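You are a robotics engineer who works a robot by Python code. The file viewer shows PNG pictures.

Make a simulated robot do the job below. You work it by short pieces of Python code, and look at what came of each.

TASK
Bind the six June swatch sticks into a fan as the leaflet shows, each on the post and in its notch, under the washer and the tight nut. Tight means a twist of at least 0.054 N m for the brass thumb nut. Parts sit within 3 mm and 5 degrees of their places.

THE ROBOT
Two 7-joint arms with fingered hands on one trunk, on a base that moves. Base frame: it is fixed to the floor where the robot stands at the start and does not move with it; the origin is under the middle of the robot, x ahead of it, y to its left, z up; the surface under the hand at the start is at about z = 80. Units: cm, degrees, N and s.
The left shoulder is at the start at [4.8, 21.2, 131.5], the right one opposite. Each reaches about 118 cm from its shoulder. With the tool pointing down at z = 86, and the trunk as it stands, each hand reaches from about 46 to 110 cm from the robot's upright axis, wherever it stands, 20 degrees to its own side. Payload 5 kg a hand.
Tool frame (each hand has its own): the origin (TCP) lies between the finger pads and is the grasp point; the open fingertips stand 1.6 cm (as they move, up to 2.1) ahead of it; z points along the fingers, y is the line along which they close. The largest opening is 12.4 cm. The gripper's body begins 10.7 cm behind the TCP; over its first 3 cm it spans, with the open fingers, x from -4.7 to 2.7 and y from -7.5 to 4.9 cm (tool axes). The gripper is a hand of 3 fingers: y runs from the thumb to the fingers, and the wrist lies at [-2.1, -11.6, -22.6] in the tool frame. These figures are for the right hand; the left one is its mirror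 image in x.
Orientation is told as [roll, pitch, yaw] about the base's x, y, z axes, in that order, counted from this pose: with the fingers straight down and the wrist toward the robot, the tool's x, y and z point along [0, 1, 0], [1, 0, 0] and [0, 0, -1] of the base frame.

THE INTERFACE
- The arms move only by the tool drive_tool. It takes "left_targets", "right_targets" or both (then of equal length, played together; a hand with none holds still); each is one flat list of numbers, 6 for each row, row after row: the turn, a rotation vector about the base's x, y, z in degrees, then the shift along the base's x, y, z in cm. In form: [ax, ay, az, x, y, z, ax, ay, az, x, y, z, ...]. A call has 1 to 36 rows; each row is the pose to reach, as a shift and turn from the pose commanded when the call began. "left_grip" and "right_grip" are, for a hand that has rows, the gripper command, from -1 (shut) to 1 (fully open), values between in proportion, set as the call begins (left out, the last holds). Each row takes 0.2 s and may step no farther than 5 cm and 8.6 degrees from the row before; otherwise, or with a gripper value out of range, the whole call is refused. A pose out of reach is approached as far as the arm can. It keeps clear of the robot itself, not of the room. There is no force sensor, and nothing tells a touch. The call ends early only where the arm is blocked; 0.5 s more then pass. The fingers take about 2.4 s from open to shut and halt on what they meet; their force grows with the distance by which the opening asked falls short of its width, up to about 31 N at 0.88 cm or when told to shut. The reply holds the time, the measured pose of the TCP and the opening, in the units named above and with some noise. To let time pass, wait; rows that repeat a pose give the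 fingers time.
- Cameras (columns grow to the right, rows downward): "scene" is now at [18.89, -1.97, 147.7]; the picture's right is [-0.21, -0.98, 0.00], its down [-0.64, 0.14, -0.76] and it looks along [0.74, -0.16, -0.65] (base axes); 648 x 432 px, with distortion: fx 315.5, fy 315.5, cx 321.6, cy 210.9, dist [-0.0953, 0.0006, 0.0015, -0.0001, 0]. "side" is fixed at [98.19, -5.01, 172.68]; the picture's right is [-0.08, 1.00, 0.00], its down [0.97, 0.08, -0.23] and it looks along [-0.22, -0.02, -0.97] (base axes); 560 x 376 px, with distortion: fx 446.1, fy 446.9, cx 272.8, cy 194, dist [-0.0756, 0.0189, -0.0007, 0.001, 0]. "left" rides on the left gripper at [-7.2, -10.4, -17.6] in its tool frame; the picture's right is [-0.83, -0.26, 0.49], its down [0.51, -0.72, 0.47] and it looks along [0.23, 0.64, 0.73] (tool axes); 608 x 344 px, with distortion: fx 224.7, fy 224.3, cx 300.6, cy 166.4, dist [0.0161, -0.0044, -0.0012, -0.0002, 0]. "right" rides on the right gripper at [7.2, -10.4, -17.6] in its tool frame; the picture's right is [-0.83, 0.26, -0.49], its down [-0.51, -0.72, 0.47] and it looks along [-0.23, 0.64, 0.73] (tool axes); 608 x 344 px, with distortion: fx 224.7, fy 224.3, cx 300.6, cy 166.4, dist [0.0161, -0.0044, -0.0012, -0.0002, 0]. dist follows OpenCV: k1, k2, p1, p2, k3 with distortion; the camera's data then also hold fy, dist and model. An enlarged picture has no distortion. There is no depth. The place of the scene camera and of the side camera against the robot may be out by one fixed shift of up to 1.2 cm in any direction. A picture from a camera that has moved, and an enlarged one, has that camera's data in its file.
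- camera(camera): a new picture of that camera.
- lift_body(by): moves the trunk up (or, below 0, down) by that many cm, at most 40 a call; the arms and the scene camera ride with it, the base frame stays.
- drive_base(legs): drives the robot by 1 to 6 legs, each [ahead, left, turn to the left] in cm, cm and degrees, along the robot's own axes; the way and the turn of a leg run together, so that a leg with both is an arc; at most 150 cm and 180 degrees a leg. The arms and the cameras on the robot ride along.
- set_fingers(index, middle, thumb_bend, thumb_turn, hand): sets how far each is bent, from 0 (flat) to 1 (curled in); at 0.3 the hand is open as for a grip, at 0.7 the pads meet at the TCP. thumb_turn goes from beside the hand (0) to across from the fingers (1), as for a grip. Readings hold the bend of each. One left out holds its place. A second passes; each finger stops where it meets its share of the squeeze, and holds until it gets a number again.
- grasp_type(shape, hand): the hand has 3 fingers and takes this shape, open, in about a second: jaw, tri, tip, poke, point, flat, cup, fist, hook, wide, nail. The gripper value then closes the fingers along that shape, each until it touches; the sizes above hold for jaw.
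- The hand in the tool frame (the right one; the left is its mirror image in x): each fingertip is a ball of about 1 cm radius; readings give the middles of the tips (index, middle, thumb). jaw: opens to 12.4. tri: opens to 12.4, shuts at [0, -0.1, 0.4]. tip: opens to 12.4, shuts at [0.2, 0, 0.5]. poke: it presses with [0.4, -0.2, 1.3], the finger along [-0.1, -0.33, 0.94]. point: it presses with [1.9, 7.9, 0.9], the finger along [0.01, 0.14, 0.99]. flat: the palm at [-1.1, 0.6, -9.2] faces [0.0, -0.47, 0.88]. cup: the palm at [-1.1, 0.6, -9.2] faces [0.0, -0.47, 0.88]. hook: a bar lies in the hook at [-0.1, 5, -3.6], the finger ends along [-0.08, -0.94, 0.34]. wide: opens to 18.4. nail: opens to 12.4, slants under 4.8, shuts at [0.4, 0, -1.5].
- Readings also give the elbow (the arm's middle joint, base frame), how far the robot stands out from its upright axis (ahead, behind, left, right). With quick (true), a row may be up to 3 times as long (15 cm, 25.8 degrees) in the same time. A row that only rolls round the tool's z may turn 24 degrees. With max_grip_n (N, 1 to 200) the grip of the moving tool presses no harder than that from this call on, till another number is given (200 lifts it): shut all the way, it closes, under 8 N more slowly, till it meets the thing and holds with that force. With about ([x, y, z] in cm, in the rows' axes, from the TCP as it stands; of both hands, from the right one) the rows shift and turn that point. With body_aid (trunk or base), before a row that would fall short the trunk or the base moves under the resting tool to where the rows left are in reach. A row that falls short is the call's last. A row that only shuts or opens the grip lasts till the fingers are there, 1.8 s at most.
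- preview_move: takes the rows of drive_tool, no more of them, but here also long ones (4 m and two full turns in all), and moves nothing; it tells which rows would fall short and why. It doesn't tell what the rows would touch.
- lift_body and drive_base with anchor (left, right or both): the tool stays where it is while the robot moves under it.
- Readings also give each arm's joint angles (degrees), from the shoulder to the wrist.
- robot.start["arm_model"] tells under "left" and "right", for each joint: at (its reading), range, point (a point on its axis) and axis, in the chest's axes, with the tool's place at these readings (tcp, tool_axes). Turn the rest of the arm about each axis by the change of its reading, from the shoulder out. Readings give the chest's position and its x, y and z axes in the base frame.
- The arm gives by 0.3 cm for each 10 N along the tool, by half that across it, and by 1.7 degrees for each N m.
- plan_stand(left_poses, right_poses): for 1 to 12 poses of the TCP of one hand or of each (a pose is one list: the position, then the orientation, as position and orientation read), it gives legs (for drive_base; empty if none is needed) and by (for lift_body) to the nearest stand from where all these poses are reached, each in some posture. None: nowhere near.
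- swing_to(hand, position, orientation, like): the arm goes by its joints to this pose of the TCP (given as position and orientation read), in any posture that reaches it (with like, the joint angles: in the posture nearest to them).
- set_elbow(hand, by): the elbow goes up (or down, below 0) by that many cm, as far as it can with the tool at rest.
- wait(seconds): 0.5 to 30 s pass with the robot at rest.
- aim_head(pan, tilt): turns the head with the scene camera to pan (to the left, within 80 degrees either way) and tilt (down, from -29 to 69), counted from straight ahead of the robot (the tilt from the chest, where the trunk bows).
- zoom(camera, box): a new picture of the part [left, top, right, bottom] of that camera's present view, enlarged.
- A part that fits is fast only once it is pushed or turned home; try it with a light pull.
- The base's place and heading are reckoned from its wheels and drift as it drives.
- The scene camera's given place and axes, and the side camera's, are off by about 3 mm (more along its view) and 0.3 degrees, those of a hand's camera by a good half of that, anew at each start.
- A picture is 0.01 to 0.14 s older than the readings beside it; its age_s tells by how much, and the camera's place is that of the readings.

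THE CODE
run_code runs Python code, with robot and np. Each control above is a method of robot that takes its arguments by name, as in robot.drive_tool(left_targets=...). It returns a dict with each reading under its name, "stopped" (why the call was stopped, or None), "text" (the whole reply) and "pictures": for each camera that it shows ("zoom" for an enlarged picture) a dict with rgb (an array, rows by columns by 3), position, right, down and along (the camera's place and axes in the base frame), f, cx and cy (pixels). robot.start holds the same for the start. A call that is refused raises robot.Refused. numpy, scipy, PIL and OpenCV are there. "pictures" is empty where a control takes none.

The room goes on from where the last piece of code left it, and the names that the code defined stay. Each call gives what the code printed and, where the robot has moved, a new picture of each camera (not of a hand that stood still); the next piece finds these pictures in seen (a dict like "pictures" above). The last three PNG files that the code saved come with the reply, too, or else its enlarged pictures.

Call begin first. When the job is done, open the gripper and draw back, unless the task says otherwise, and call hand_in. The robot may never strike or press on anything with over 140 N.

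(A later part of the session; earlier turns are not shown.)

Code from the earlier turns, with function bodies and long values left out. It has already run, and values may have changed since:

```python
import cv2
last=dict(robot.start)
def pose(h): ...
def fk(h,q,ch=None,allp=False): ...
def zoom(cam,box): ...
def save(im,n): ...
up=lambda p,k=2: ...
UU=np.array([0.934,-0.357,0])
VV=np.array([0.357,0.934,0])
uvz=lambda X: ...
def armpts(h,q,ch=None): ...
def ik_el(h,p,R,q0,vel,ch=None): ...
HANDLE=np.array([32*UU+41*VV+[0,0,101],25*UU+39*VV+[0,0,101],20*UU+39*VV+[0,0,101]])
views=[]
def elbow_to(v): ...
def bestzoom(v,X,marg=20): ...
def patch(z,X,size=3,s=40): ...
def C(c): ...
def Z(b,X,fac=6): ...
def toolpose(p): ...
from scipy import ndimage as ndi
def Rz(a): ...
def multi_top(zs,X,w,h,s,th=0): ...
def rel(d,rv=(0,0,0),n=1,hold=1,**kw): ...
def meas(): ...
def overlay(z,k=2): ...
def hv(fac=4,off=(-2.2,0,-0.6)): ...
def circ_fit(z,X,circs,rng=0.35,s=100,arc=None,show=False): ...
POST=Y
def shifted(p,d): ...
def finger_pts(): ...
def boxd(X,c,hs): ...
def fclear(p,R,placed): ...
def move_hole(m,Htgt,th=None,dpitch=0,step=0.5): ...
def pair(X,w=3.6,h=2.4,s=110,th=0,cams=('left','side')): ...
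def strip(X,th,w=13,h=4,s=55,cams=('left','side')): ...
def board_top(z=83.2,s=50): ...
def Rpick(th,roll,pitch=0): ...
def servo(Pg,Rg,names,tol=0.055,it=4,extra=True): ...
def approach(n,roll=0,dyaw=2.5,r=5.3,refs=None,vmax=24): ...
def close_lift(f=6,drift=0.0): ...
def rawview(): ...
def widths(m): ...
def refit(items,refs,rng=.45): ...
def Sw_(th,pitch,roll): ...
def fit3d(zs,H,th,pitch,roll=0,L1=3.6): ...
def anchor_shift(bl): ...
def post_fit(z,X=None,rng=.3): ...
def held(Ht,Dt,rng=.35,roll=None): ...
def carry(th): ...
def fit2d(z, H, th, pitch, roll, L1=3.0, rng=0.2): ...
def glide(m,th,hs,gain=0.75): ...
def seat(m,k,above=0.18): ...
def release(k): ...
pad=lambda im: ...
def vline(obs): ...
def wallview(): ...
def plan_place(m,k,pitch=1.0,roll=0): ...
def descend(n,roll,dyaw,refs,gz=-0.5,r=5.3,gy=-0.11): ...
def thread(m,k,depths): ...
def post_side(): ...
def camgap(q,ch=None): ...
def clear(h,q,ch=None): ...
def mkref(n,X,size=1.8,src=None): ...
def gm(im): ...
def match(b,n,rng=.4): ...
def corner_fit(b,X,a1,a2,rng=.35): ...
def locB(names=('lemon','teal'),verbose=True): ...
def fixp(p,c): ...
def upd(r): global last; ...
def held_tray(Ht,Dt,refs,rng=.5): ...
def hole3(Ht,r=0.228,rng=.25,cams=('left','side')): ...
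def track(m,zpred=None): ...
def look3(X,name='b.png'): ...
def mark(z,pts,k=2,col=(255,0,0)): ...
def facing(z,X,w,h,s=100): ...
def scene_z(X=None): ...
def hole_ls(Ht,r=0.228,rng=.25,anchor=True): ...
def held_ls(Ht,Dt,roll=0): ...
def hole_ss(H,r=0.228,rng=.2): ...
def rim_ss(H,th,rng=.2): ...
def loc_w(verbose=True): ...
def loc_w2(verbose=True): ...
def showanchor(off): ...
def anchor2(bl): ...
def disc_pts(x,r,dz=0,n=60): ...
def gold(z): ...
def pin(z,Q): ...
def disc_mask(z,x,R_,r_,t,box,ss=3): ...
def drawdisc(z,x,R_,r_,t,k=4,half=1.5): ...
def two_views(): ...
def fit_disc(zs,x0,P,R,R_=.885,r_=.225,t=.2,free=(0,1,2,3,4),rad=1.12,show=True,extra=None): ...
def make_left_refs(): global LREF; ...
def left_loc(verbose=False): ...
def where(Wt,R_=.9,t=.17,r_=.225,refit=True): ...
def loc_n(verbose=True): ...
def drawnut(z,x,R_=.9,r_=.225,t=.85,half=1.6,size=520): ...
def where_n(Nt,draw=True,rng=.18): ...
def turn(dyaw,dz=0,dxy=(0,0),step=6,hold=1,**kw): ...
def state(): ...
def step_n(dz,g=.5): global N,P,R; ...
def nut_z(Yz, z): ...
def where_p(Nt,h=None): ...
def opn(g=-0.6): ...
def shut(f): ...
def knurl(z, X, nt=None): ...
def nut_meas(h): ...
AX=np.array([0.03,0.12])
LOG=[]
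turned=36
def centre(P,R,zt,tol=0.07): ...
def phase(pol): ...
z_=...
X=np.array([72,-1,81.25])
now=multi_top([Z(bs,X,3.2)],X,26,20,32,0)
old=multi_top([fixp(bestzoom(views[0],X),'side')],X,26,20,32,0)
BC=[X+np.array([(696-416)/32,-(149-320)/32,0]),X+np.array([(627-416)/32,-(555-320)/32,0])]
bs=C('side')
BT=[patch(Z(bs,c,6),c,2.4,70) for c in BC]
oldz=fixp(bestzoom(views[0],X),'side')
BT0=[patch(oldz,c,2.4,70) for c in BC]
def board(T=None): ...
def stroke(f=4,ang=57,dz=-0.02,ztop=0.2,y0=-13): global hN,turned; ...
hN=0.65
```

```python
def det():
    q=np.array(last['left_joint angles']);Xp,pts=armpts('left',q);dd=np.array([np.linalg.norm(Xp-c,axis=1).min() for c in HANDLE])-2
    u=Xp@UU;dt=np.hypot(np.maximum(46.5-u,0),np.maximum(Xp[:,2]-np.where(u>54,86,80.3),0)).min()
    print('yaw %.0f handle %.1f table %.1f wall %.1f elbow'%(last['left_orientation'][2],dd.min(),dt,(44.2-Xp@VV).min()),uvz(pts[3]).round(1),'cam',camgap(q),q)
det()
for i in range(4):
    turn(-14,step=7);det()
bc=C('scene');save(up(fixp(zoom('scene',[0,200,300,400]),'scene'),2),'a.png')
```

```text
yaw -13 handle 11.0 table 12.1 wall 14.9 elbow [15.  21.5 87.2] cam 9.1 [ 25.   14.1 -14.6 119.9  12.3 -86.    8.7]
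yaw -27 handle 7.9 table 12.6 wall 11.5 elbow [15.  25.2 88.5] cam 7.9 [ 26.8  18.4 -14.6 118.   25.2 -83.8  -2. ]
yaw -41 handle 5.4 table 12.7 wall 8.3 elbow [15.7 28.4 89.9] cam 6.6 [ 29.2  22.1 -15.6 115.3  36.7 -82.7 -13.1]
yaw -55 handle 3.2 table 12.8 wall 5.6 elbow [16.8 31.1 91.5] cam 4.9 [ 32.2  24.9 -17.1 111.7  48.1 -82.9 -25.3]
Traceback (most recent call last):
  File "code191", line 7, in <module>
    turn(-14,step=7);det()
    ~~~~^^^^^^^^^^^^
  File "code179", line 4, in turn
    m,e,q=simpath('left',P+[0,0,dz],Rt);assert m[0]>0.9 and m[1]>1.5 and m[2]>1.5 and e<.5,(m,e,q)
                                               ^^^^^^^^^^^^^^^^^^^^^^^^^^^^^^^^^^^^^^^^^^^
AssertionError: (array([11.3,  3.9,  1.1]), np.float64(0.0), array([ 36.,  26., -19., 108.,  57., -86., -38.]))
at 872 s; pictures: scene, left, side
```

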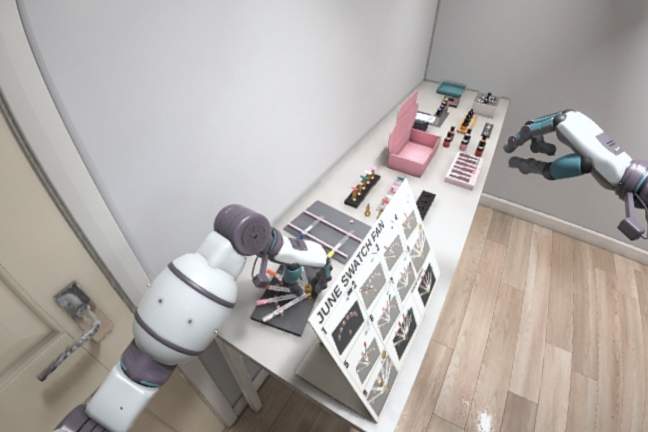

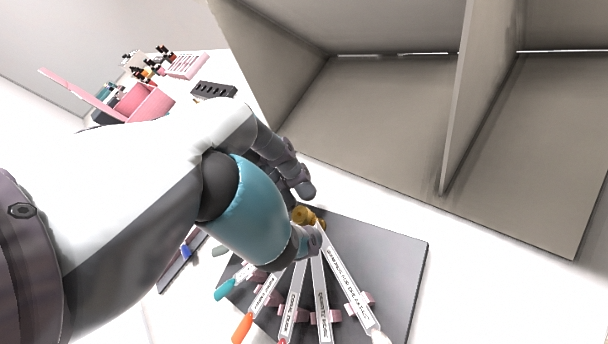

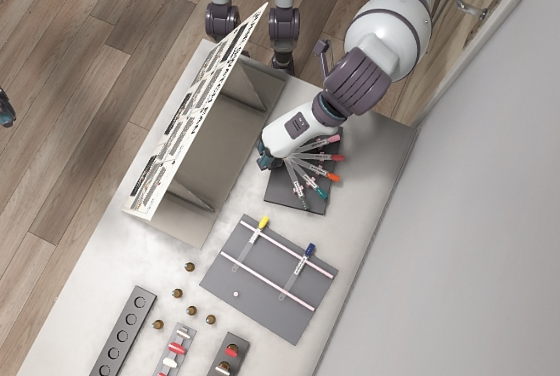

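```python
elbow_to(21);det()
turn(-13-last['left_orientation'][2],step=8);det();print(clear('left',last['left_joint angles']))
turn(-60,step=5);det()
```

```text
elbow -3.8 [19.57 20.73 87.86]
yaw -55 handle 8.9 table 10.9 wall 9.9 elbow [19.3 20.7 87.6] cam 2.2 [ 29.3  10.8  -5.1 111.7  39.  -93.6 -36.5]
yaw -13 handle 11.8 table 11.8 wall 15.5 elbow [15.6 20.1 86.9] cam 8.9 [ 24.9  12.4 -13.4 119.8  11.6 -86.7   7.2]
(2.1, 15.5, 11.8, array([15.6, 20.1, 86.9]))
yaw -73 handle 1.2 table 12.9 wall 4.0 elbow [19.2 32.6 92.9] cam 2.1 [ 36.4  25.9 -18.7 106.6  58.9 -87.4 -41.8]
at 878 s; pictures: scene, left, side
```

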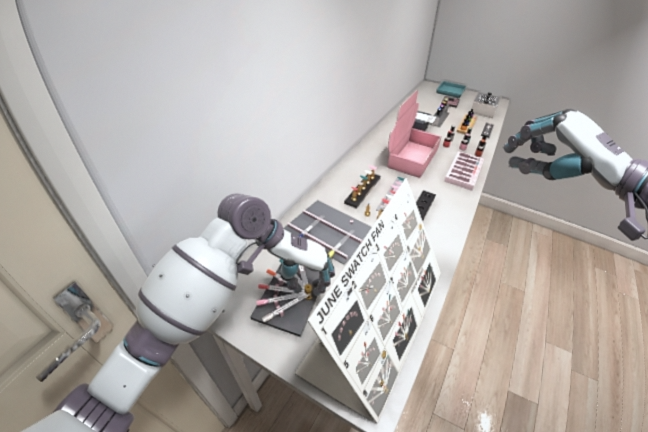

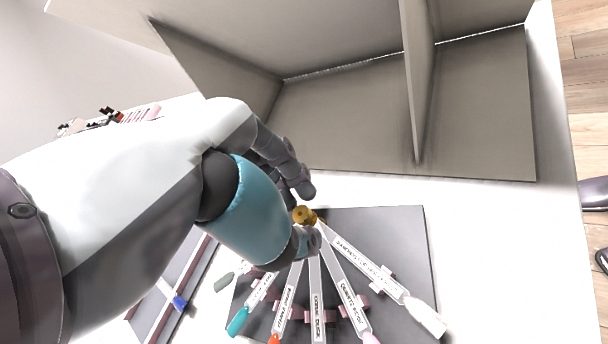

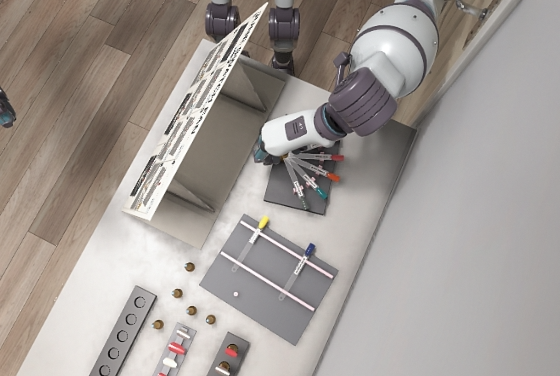

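```python
turn(-12-last['left_orientation'][2],step=8);det()
def stroke(f=4,ang=51,dz=-0.01,ztop=0.2,y0=-12,zmin=0.75):
    global hN,turned
    a,Y,zl,P,R,d=nut_meas(hN);e=centre(P,R,max(hN+ztop,zmin))
    if np.abs(e).max()>0: rel(e,n=1,hold=1)
    shut(f);w0=last['left_width']
    turn(-ang,dz=dz,step=5.2);yaw1=last['left_orientation'][2];cl=clear('left',last['left_joint angles'])
    opn();a1,Y1,z1_,P,R,d1=nut_meas(hN);turned+=ang
    turn(y0-last['left_orientation'][2],step=8)
    a2,Y2,z2_,P,R,d2=nut_meas(hN);hN=0.6*(hN-ang/360*.075)+0.2*(a1[0]+a2[0]);pol=knurl(z2_,Y2);LOG.append((turned,a1[0],a2[0],pol));bo=board(BT0)
    print('%d h %.2f %.2f (%.2f %.2f) ph %.1f corr %s w %.2f yaw %.0f clr %s leaf %.1f board %s %.2f t %.0f'%(turned,a1[0],a2[0],a1[1],a2[1],phase(pol)[0],e.round(2),w0,yaw1,cl[1:3],clear('left',last['left_joint angles'])[0],bo[0],bo[1],last['t']))
    assert cl[2]>1.5 and abs(bo[1])<1.5 and np.abs(bo[0]).max()<0.4
    return z2_,Y2
for i in range(8): z_,Y_=stroke()
save(up(z_,2),'b.png')
```

```text
yaw -12 handle 11.7 table 11.8 wall 15.5 elbow [15.5 20.6 86.9] cam 9.1 [ 25.   13.1 -14.2 120.   11.  -86.6   9.1]
642 h 0.61 0.66 (-0.02 -0.02) ph 5.4 corr [0.   0.   0.08] w 1.03 yaw -63 clr (5.2, 2.4) leaf 2.1 board [-0.06 -0.04] -0.28 t 889
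693 h 0.62 0.60 (-0.03 0.01) ph 10.8 corr [ 0.    0.   -0.12] w 1.00 yaw -63 clr (4.6, 1.9) leaf 2.1 board [-0.06 -0.04] -0.28 t 897
744 h 0.61 0.57 (-0.04 -0.01) ph 9.3 corr [0.   0.   0.07] w 0.62 yaw -63 clr (4.2, 1.6) leaf 2.1 board [-0.06 -0.04] -0.28 t 906
795 h 0.59 0.57 (-0.03 -0.01) ph 9.5 corr [0.07 0.   0.  ] w 0.78 yaw -63 clr (3.9, 1.2) leaf 2.1 board [-0.05 -0.04] -0.30 t 915
Traceback (most recent call last):
  File "code193", line 14, in <module>
    for i in range(8): z_,Y_=stroke()
                             ~~~~~~^^
  File "code193", line 12, in stroke
    assert cl[2]>1.5 and abs(bo[1])<1.5 and np.abs(bo[0]).max()<0.4
           ^^^^^^^^^^^^^^^^^^^^^^^^^^^^^^^^^^^^^^^^^^^^^^^^^^^^^^^^
AssertionError
at 915 s; pictures: scene, left, side, 3409_zoom.png, 3411_zoom.png, 3412_zoom.png
```

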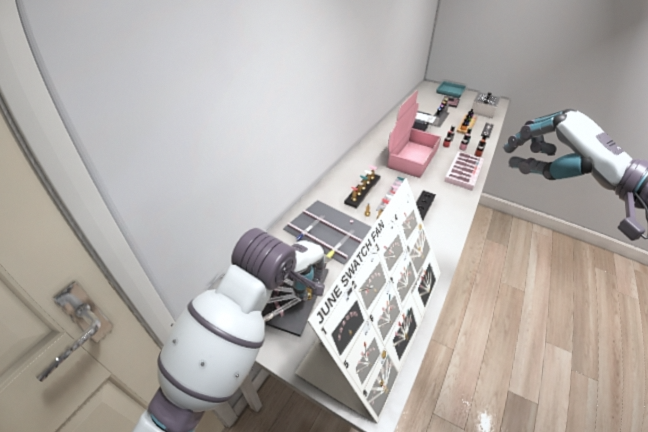

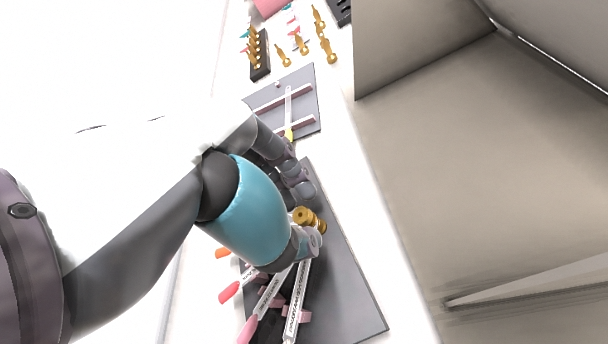

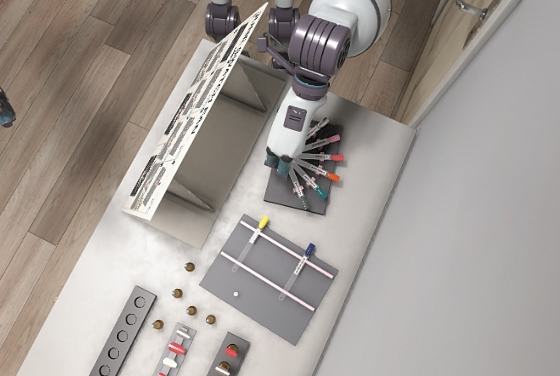

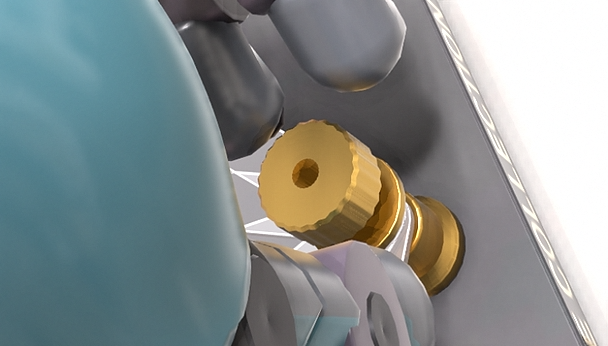

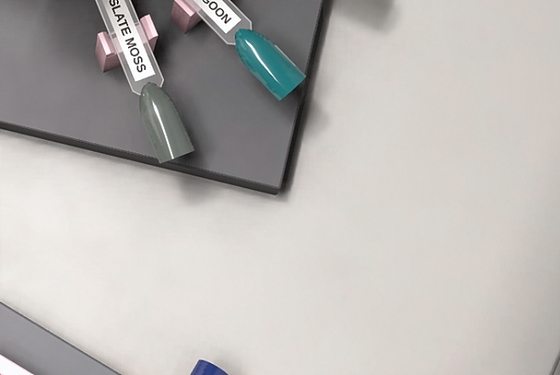

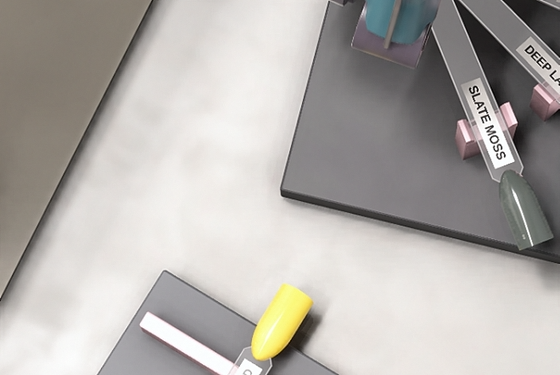

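```python
def elb(v):
    P,R=pose('left');q0=np.array(last['left_joint angles']);P,R=fk('left',q0);q,e=ik_el('left',P,R,q0,v);dz=fk('left',q,None,True)[2][3][2]-fk('left',q0,None,True)[2][3][2]
    if dz<-0.4: upd(robot.set_elbow(hand='left',by=float(np.clip(dz,-8,8))))
def stroke(f=4,ang=51,dz=-0.01,ztop=0.2,y0=-12,zmin=0.75):
    global hN,turned
    a,Y,zl,P,R,d=nut_meas(hN);e=centre(P,R,max(hN+ztop,zmin))
    if np.abs(e).max()>0: rel(e,n=1,hold=1)
    shut(f);w0=last['left_width']
    turn(-ang,dz=dz,step=5.2);yaw1=last['left_orientation'][2];cl=clear('left',last['left_joint angles'])
    opn();a1,Y1,z1_,P,R,d1=nut_meas(hN);turned+=ang;elb(21)
    turn(y0-last['left_orientation'][2],step=8)
    a2,Y2,z2_,P,R,d2=nut_meas(hN);hN=0.6*(hN-ang/360*.075)+0.2*(a1[0]+a2[0]);pol=knurl(z2_,Y2);LOG.append((turned,a1[0],a2[0],pol));bo=board(BT0)
    print('%d h %.2f %.2f (%.2f %.2f) ph %.1f corr %s w %.2f yaw %.0f clr %s leaf %.1f board %s %.2f t %.0f'%(turned,a1[0],a2[0],a1[1],a2[1],phase(pol)[0],e.round(2),w0,yaw1,cl[1:3],clear('left',last['left_joint angles'])[0],bo[0],bo[1],last['t']))
    assert cl[2]>1.5 and abs(bo[1])<1.5 and np.abs(bo[0]).max()<0.4
    return z2_,Y2
turn(-35,step=8);elb(17);turn(-12-last['left_orientation'][2],step=8);det()
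for i in range(8): z_,Y_=stroke()
save(up(z_,2),'b.png')
```

```text
yaw -12 handle 11.9 table 11.7 wall 15.6 elbow [15.5 20.1 86.7] cam 9.0 [ 24.7  12.2 -13.5 119.9  10.8 -86.9   8.2]
846 h 0.61 0.56 (-0.04 -0.01) ph 9.3 corr [0. 0. 0.] w 0.86 yaw -63 clr (5.3, 2.5) leaf 2.1 board [-0.06 -0.04] -0.28 t 928
897 h 0.57 0.53 (-0.04 -0.03) ph 8.0 corr [0.05 0.   0.  ] w 0.68 yaw -63 clr (5.0, 2.2) leaf 2.1 board [-0.05 -0.04] -0.28 t 938
948 h 0.58 0.58 (-0.03 -0.02) ph 8.0 corr [0.   0.05 0.  ] w 0.65 yaw -63 clr (5.6, 2.9) leaf 2.1 board [-0.05 -0.04] -0.28 t 948
999 h 0.54 0.54 (-0.04 -0.00) ph 7.5 corr [-0.06  0.    0.  ] w 0.53 yaw -63 clr (5.3, 2.5) leaf 2.1 board [-0.05 -0.04] -0.28 t 960
1050 h 0.54 0.53 (-0.06 -0.01) ph 7.8 corr [0.06 0.   0.  ] w 0.49 yaw -63 clr (5.2, 2.4) leaf 2.0 board [-0.05 -0.04] -0.28 t 970
1101 h 0.55 0.51 (-0.04 -0.04) ph 7.9 corr [0. 0. 0.] w 1.03 yaw -63 clr (5.0, 2.2) leaf 2.0 board [-0.05 -0.04] -0.28 t 980
1152 h 0.55 0.53 (-0.05 -0.01) ph 9.4 corr [-0.08  0.    0.  ] w 0.84 yaw -63 clr (5.8, 2.9) leaf 2.0 board [-0.05 -0.04] -0.30 t 989
1203 h 0.51 0.48 (-0.05 -0.01) ph 7.2 corr [0.07 0.   0.05] w 0.81 yaw -63 clr (4.7, 2.0) leaf 2.1 board [-0.06 -0.04] -0.28 t 1000
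at 1000 s; pictures: scene, side, b.png
```

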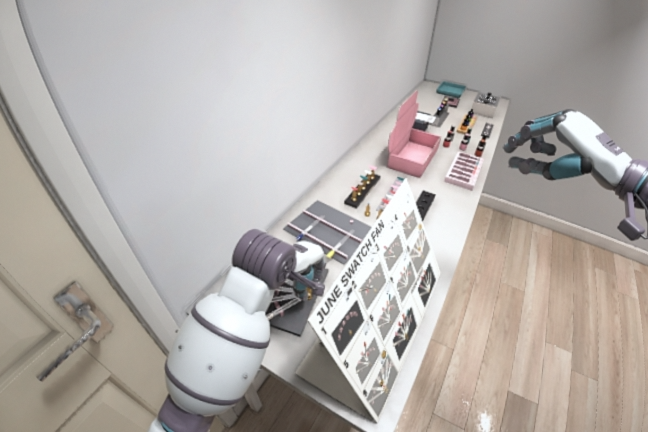

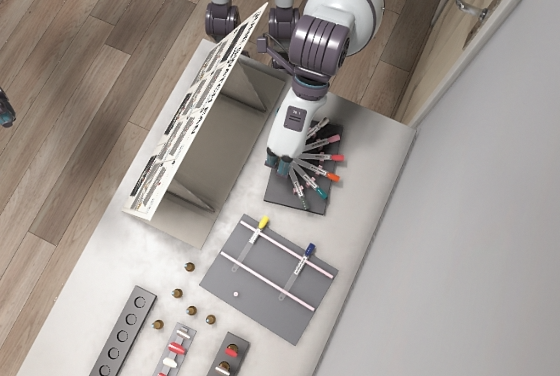

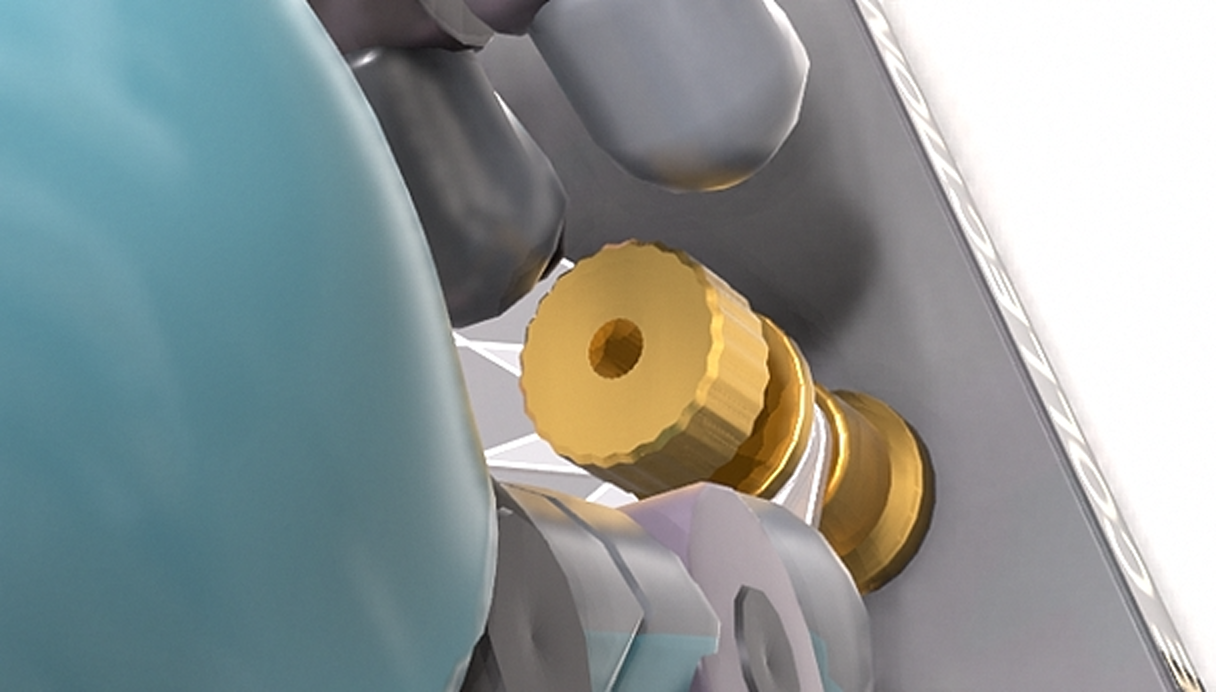

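```python
def stroke(f=4,ang=51,dz=-0.01,ztop=0.2,y0=-12,zmin=0.76,parts=2):
    global hN,turned
    a,Y,zl,P,R,d=nut_meas(hN);e=centre(P,R,max(hN+ztop,zmin))
    if np.abs(e).max()>0: rel(e,n=1,hold=1)
    b0=board();shut(f);w0=last['left_width'];halt=False
    for k in range(parts):
        turn(-ang/parts,dz=dz/parts,step=5.2);turned+=ang/parts;bo=board()
        if abs(bo[1]-b0[1])>0.6: halt=True;break
    yaw1=last['left_orientation'][2];cl=clear('left',last['left_joint angles'])
    opn();a1,Y1,z1_,P,R,d1=nut_meas(hN)
    if yaw1<-45: elb(21)
    turn(y0-last['left_orientation'][2],step=8)
    a2,Y2,z2_,P,R,d2=nut_meas(hN);hN=0.6*(hN-ang/360*.07)+0.2*(a1[0]+a2[0]);pol=knurl(z2_,Y2);LOG.append((turned,a1[0],a2[0],pol));bo=board()
    print('%d h %.2f %.2f (%.2f %.2f) ph %.1f corr %s w %.2f yaw %.0f clr %s board %s %.2f %.2f t %.0f'%(turned,a1[0],a2[0],a1[1],a2[1],phase(pol)[0],e.round(2),w0,yaw1,cl[1:3],bo[0],bo[1],bo[2],last['t']))
    save(up(z2_,2),'b.png')
    return not halt and cl[2]>1.5 and np.abs(bo[0]).max()<0.4
for i in range(9):
    if not stroke(): break
```

```text
1254 h 0.50 0.52 (-0.03 -0.03) ph 9.0 corr [0. 0. 0.] w 0.94 yaw -63 clr (5.4, 2.7) board [-0.  0.] 0.00 0.99 t 1010
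1305 h 0.50 0.48 (-0.07 -0.01) ph 12.2 corr [0.   0.08 0.07] w 0.87 yaw -63 clr (5.0, 2.2) board [-0.  0.] 0.00 0.99 t 1020
1356 h 0.49 0.47 (-0.04 -0.01) ph 8.4 corr [ 0.   -0.08  0.07] w 0.54 yaw -63 clr (5.1, 2.3) board [-0.  0.] 0.00 0.99 t 1031
1407 h 0.48 0.48 (-0.05 -0.00) ph 8.2 corr [ 0.    0.   -0.08] w 0.36 yaw -63 clr (5.6, 2.8) board [-0.  0.] -0.02 0.99 t 1041
1458 h 0.47 0.45 (-0.03 -0.01) ph 4.9 corr [0.   0.   0.08] w 0.38 yaw -63 clr (5.5, 2.6) board [0. 0.] 0.00 0.99 t 1052
1509 h 0.47 0.49 (-0.03 0.01) ph 8.7 corr [-0.05  0.    0.  ] w 1.00 yaw -63 clr (5.1, 2.3) board [0. 0.] 0.00 0.99 t 1062
1560 h 0.44 0.44 (-0.04 -0.01) ph 8.7 corr [ 0.   -0.07  0.09] w 0.82 yaw -63 clr (5.1, 2.3) board [0. 0.] 0.00 0.99 t 1072
1611 h 0.43 0.42 (-0.03 -0.00) ph 9.0 corr [ 0.    0.09 -0.09] w 0.99 yaw -63 clr (5.7, 3.0) board [-0.02  0.02] -0.08 0.99 t 1083
1662 h 0.43 0.43 (-0.03 -0.02) ph 8.7 corr [0.08 0.   0.08] w 0.62 yaw -63 clr (4.6, 1.8) board [-0.02  0.02] -0.08 0.99 t 1094
at 1094 s; pictures: scene, side, b.png
```

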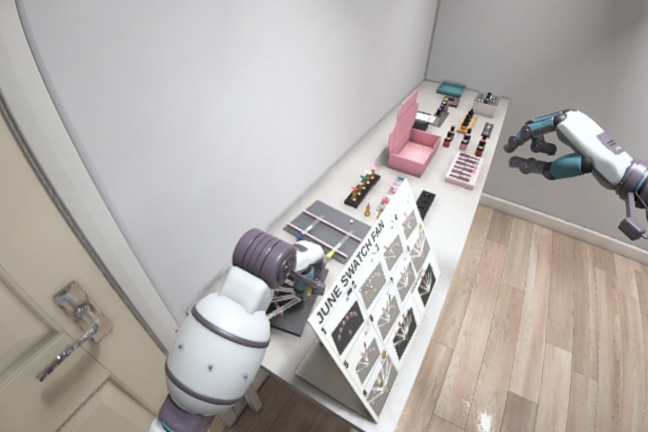

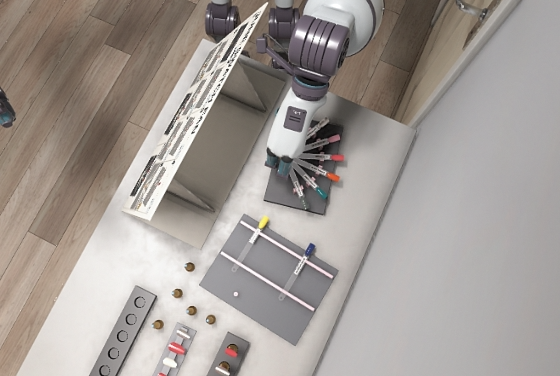

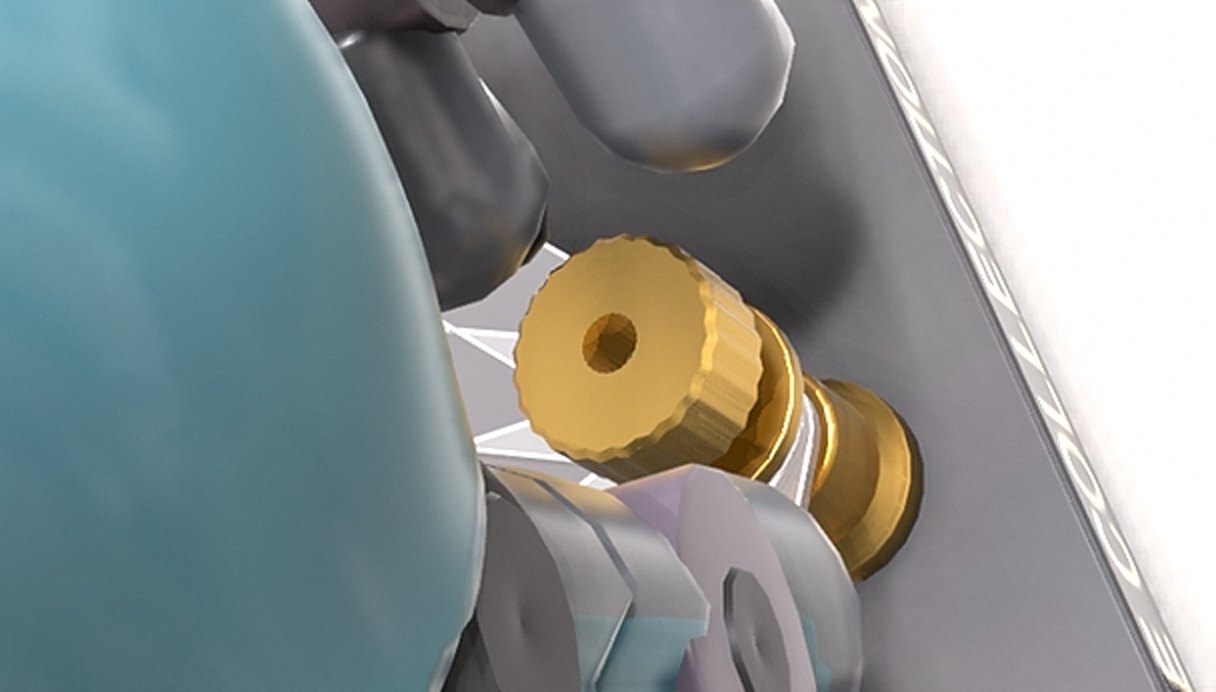

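```python
for i in range(9):
    if not stroke(parts=3,zmin=0.72): break
```

```text
1713 h 0.42 0.44 (-0.07 -0.01) ph 13.3 corr [-0.08  0.06 -0.14] w 0.95 yaw -63 clr (5.3, 2.6) board [-0.05  0.02] -0.16 0.99 t 1105
1764 h 0.41 0.39 (-0.03 -0.01) ph 14.8 corr [ 0.07 -0.11  0.  ] w 0.82 yaw -63 clr (5.2, 2.5) board [-0.05  0.02] -0.16 0.99 t 1116
1815 h 0.42 0.42 (-0.05 -0.02) ph 10.9 corr [-0.11  0.    0.09] w 0.73 yaw -63 clr (5.0, 2.2) board [-0.05  0.02] -0.14 0.99 t 1129
1866 h 0.43 0.34 (-0.06 -0.02) ph 10.4 corr [ 0.    0.09 -0.05] w 0.92 yaw -63 clr (5.6, 2.9) board [-0.07  0.01] -0.24 0.98 t 1141
1917 h 0.37 0.37 (-0.05 -0.01) ph 10.5 corr [0. 0. 0.] w 0.82 yaw -63 clr (5.3, 2.6) board [-0.07  0.01] -0.24 0.98 t 1152
1968 h 0.34 0.26 (-0.11 -0.03) ph 10.0 corr [ 0.   -0.05  0.1 ] w 1.02 yaw -63 clr (5.1, 2.3) board [-0.18 -0.05] -0.71 0.98 t 1164
2019 h 0.34 0.26 (-0.11 -0.02) ph 9.9 corr [0.05 0.   0.  ] w 0.52 yaw -63 clr (4.9, 2.2) board [-0.18 -0.05] -0.71 0.98 t 1175
2070 h 0.33 0.25 (-0.12 -0.04) ph 6.8 corr [-0.13  0.    0.  ] w 0.56 yaw -63 clr (5.9, 3.1) board [-0.18 -0.05] -0.71 0.98 t 1186
2121 h 0.34 0.27 (-0.12 -0.03) ph 7.0 corr [0.11 0.   0.  ] w 0.65 yaw -63 clr (4.8, 2.0) board [-0.18 -0.05] -0.71 0.98 t 1198
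at 1197 s; pictures: scene, side, b.png
```

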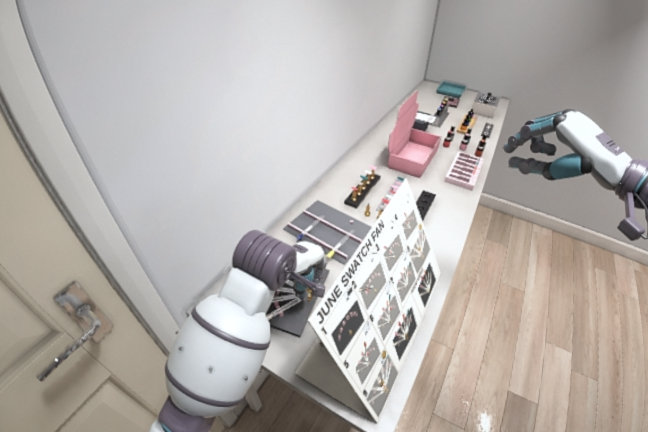

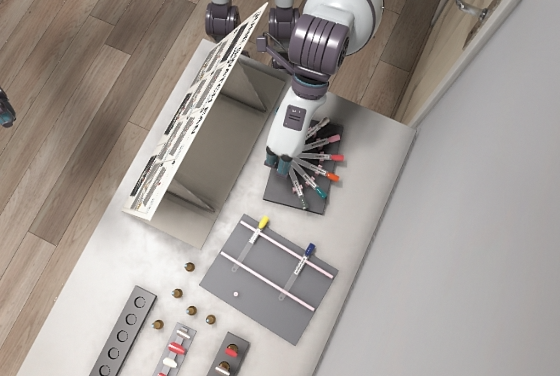

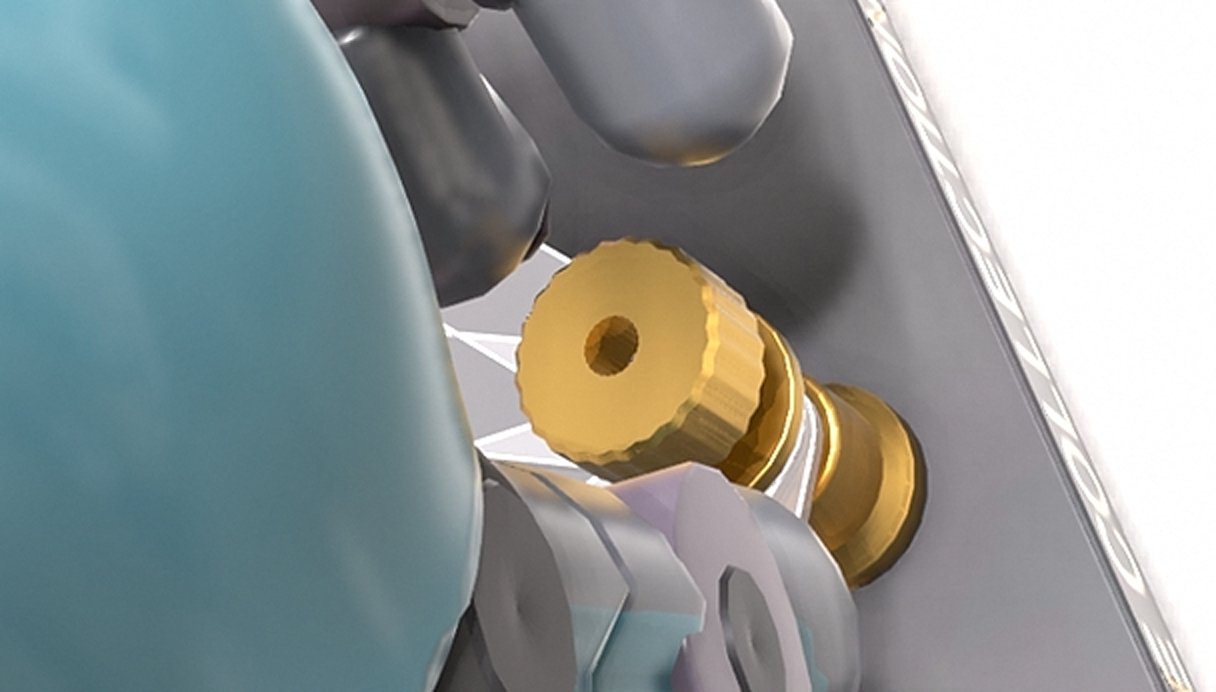

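```python
POST0=POST.copy();bo=board(BT0);print(bo)
turn(-24,step=8);upd(robot.wait(seconds=0.5))
def h_scene():
    zc,dc,sc=scene_z();Yc,s2,o=circ_fit(zc,POST+[0,0,hN],[(0.22,1)],rng=.2);a=nut_z(Yc,zc);return a,dc,sc,s2,zc
for i in range(3): print(h_scene()[:4])
a,dc,sc,s2,zc=h_scene();a_,Y,zl,P,R,d=nut_meas(hN);print(a_,d)
save(np.hstack([drawnut(zc,np.r_[POST+[0,0,a[0]],0,0],half=2.2),drawnut(zl,np.r_[POST+[0,0,a[0]],0,0],half=2.2)]),'a.png')
```

```text
(array([-0.23, -0.09]), np.float64(-0.98), 0.59)
((np.float64(0.4495620759632999), np.float64(-0.018670145753978632)), array([ 0.21, -0.  ,  0.14]), 0.9669306874275208, np.float64(0.7661496838138714))
((np.float64(0.44753840204117523), np.float64(-0.01946786826834835)), array([ 0.21, -0.  ,  0.14]), 0.9671634435653687, np.float64(0.7666016473657109))
((np.float64(0.44753840204117523), np.float64(-0.01946786826834835)), array([ 0.21, -0.  ,  0.14]), 0.9670228362083435, np.float64(0.7624635601185812))
(np.float64(0.27397808923686284), np.float64(-0.07614579456504166)) [ 0.15  0.05 -0.07]
at 1199 s; pictures: scene, left, side, a.png
```

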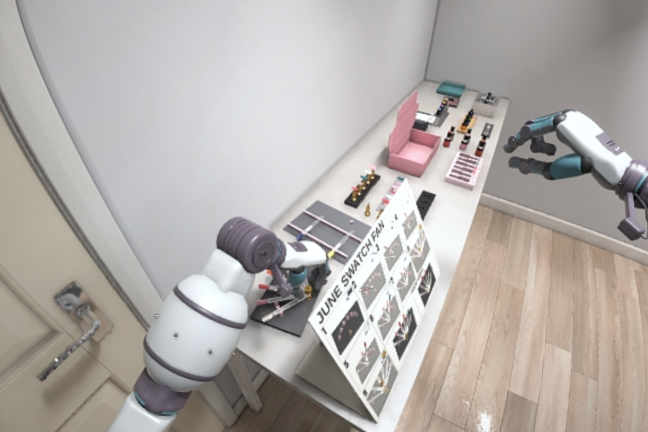

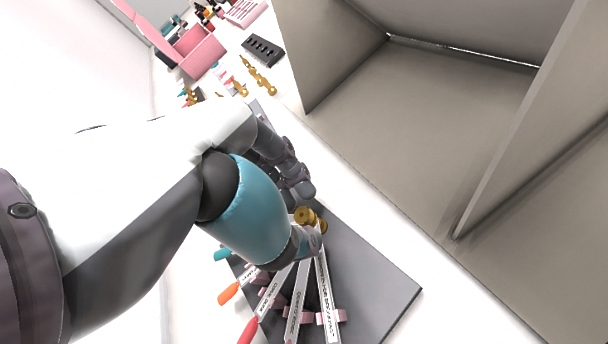

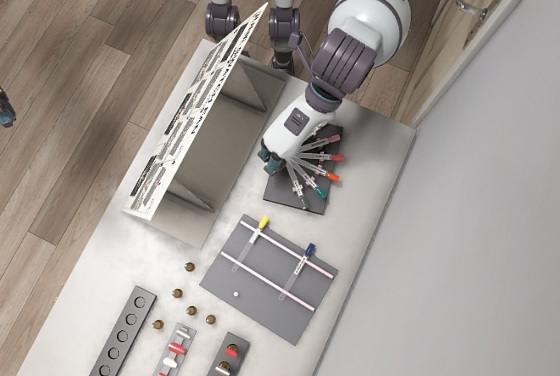

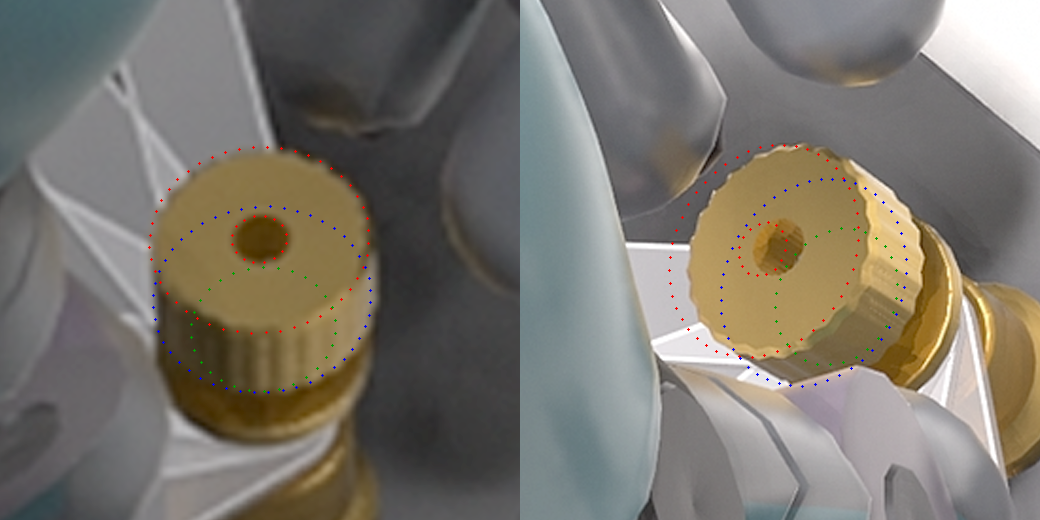

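```python
POST=POST0+np.r_[bo[0],0];hN=0.45
def nut_here():
    # nut axis in the tool frame and knurl angle, from the hand camera and the height readings
    bl=C('left');P,R=toolpose(bl);G=POST+[0,0,hN];z=Z(bl,G);Y,s_,o=circ_fit(z,G,[(0.22,1),(0.87,.4)],rng=.3);pol=knurl(z,Y)
    return R.T@(Y-P),phase(pol),pol,P,R
def recentre(zt):
    n,ph,pol,P,R=nut_here();P2=meas()[0];e=R@np.r_[n[:2]-AX,0];e[2]=POST[2]+zt-P2[2];e=np.where(np.abs(e)>0.05,e,0)
    if np.abs(e).max()>0: rel(e,n=1,hold=2)
    return e
print(recentre(0.72));n,ph,pol,P,R=nut_here();print(n,np.round(ph,2));pols=[pol]
for i in range(4):
    shut(4);turn(-6,step=2);w=last['left_width'];opn();n,ph,pol,P,R=nut_here();pols.append(pol);print('yaw',last['left_orientation'][2],'w',w,n,np.round(ph,2),board())
save(np.vstack([cv2.resize(p,(1080,120)) for p in pols]),'a.png')
```

```text
[ 0.    0.   -0.06]
[0.04 0.07 0.38] [7.47 0.72]
yaw -41.8 w 0.93 [-0.02  0.07  0.34] [7.19 0.87] (array([-0.18, -0.05]), np.float64(-0.71), 0.98)
yaw -48.0 w 0.84 [-0.08  0.1   0.32] [7.3  0.69] (array([-0.18, -0.05]), np.float64(-0.71), 0.98)
yaw -53.8 w 0.58 [-0.09  0.17  0.35] [7.29 0.72] (array([-0.18, -0.05]), np.float64(-0.71), 0.98)
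yaw -60.0 w 0.55 [-0.21  0.06  0.17] [7.6  0.92] (array([-0.18, -0.05]), np.float64(-0.71), 0.98)
at 1219 s; pictures: scene, left, side, a.png
```

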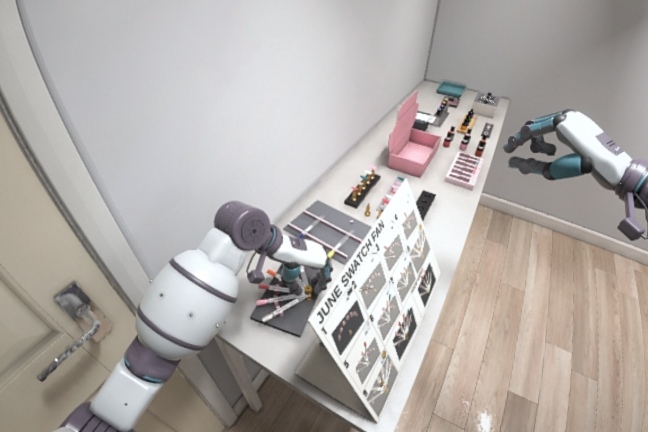

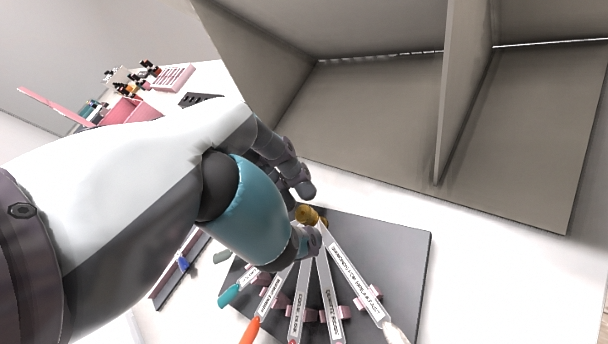

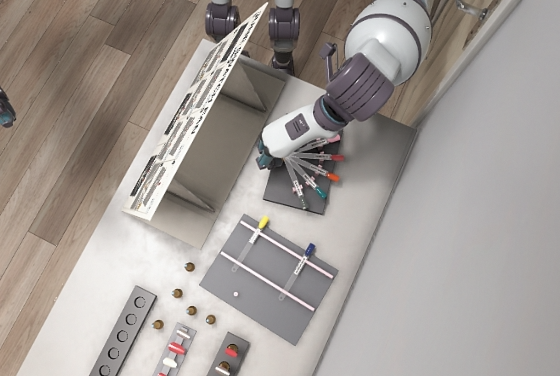

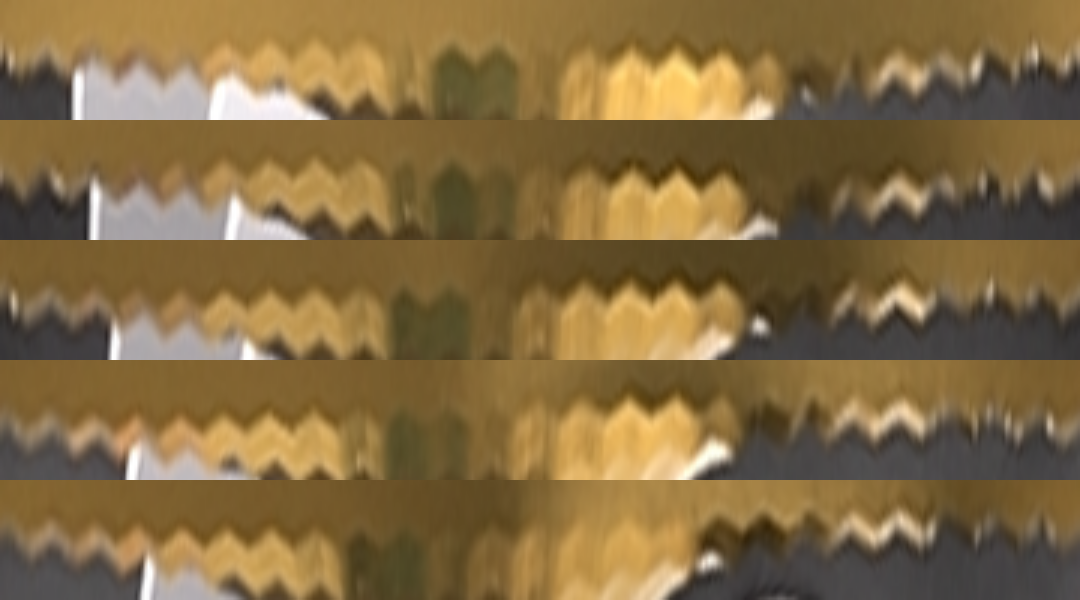

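```python
def reset(y):
    if last['left_orientation'][2]<-45: elb(21)
    turn(y-last['left_orientation'][2],step=8)
def trial(f,ang,zt=0.72,y0=None,step=2,hold=1):
    if y0 is not None: reset(y0)
    e=recentre(zt);n0,ph0,pol,P,R=nut_here();shut(f);w=last['left_width'];turn(-ang,step=step,hold=hold);ft=last['left_fingertips'];im=overlay(hv(6,(0,0,0.5)),1);opn();n,ph,pol,P,R=nut_here()
    bo=board();print('f',f,'ang',ang,'yaw',last['left_orientation'][2],'w',w,'nut',n0.round(2),'phase %.1f -> %.1f'%(ph0[0],ph[0]),'board',bo[0],bo[1],ft);return im
ims=[trial(4,13,y0=-20),trial(4,13),trial(4,27,y0=-30)]
save(np.hstack(ims[1:]),'a.png')
```

```text
f 4 ang 13 yaw -33.0 w 0.54 nut [-0.03 -0.03  0.15] phase 7.6 -> 7.9 board [-0.18 -0.05] -0.71 [[-1.19, 1.06, 0.64], [1.23, 1.1, 0.44], [-0.05, -1.7, 0.41]]
f 4 ang 13 yaw -46.1 w 0.84 nut [0.02 0.   0.11] phase 7.7 -> 7.5 board [-0.18 -0.05] -0.71 [[-1.31, 1.17, 0.5], [1.34, 0.91, 0.48], [-0.07, -1.63, 0.34]]
f 4 ang 27 yaw -56.9 w 0.71 nut [0.06 0.16 0.33] phase 7.8 -> 6.9 board [-0.18 -0.05] -0.71 [[-1.18, 1.31, 0.48], [1.26, 0.95, 0.62], [-0.23, -1.61, 0.32]]
at 1244 s; pictures: scene, left, side, a.png
```

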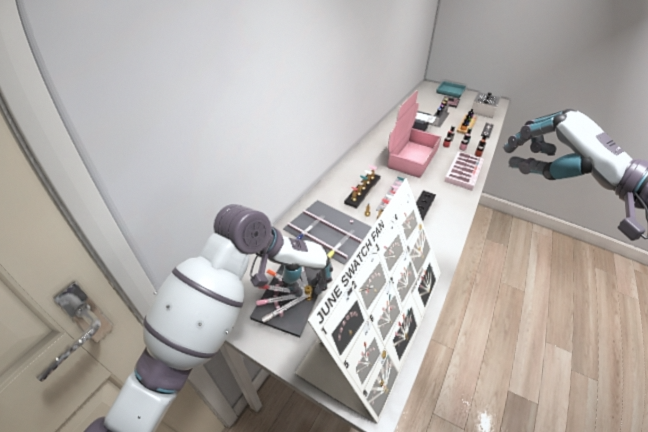

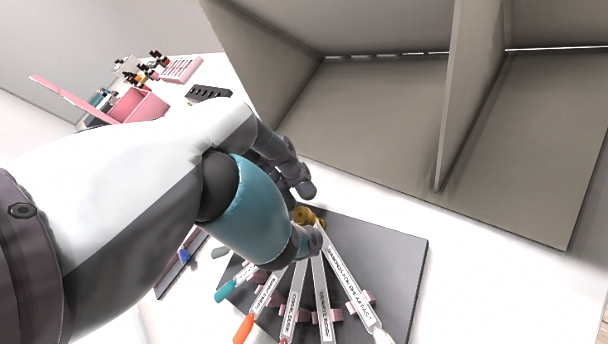

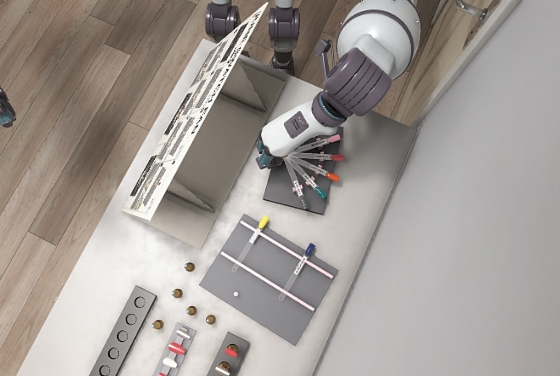

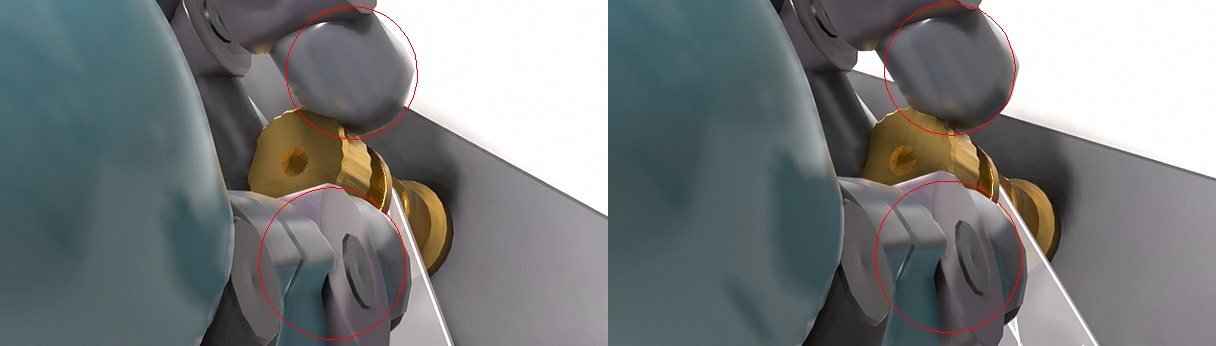

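```python
def ph_avg():
    v=[nut_here()[1][0] for i in range(2)];c=np.mean(np.exp(1j*np.radians(np.array(v)*24)));return (np.degrees(np.angle(c))/24)%15
TOT=0
def trial(f,ang,zt=0.66,y0=-30,step=2,hold=2):
    global TOT
    reset(y0);recentre(zt);e=recentre(zt);n0=nut_here()[0];p0=ph_avg();b0=board();shut(f);w=last['left_width'];done=0
    while done<ang-0.1:
        a=min(8,ang-done);turn(-a,step=step,hold=hold);done+=a
        if abs(board()[1]-b0[1])>0.8: break
    ft=last['left_fingertips'];im=overlay(hv(6,(0,0,0.5)),1);opn();p1=ph_avg();bo=board();adv=((p0-p1+(bo[1]-b0[1]))+2.5)%15-2.5;TOT+=adv
    print('f',f,'ang',done,'w',w,'nut',n0.round(2),'phase %.1f -> %.1f adv %.1f tot %.1f'%(p0,p1,adv,TOT),'board',bo[0],bo[1],ft);save(im,'a.png');return adv,bo[1]-b0[1],done
ang=13
for i in range(4):
    adv,br,done=trial(7,ang)
    if abs(br)>0.8: break
    ang=min(32,ang-adv+7)
```

```text
f 7 ang 13 w 0.57 nut [0.06 0.15 0.22] phase 6.9 -> 6.9 adv -0.0 tot -0.0 board [-0.16 -0.05] -0.67 [[-1.05, 1.17, 0.46], [1.18, 1.36, 0.51], [-0.09, -1.47, 0.23]]
f 7 ang 20.01801029079214 w 0.49 nut [0.01 0.15 0.31] phase 7.1 -> 4.1 adv 2.9 tot 2.9 board [-0.16 -0.04] -0.69 [[-1.25, 1.25, 0.56], [1.3, 1.12, 0.54], [-0.09, -1.57, 0.33]]
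f 7 ang 24 w 0.63 nut [0.04 0.15 0.25] phase 4.5 -> 1.5 adv 2.9 tot 5.9 board [-0.16 -0.04] -0.69 [[-1.2, 1.37, 0.52], [1.14, 1.1, 0.46], [-0.08, -1.52, 0.41]]
f 7 ang 28.130415738751964 w 0.72 nut [0.01 0.17 0.31] phase 1.7 -> 1.2 adv 0.5 tot 6.4 board [-0.16 -0.05] -0.68 [[-1.26, 1.33, 0.53], [1.27, 0.88, 0.36], [0.16, -1.63, 0.28]]
at 1287 s; pictures: scene, side, a.png
```

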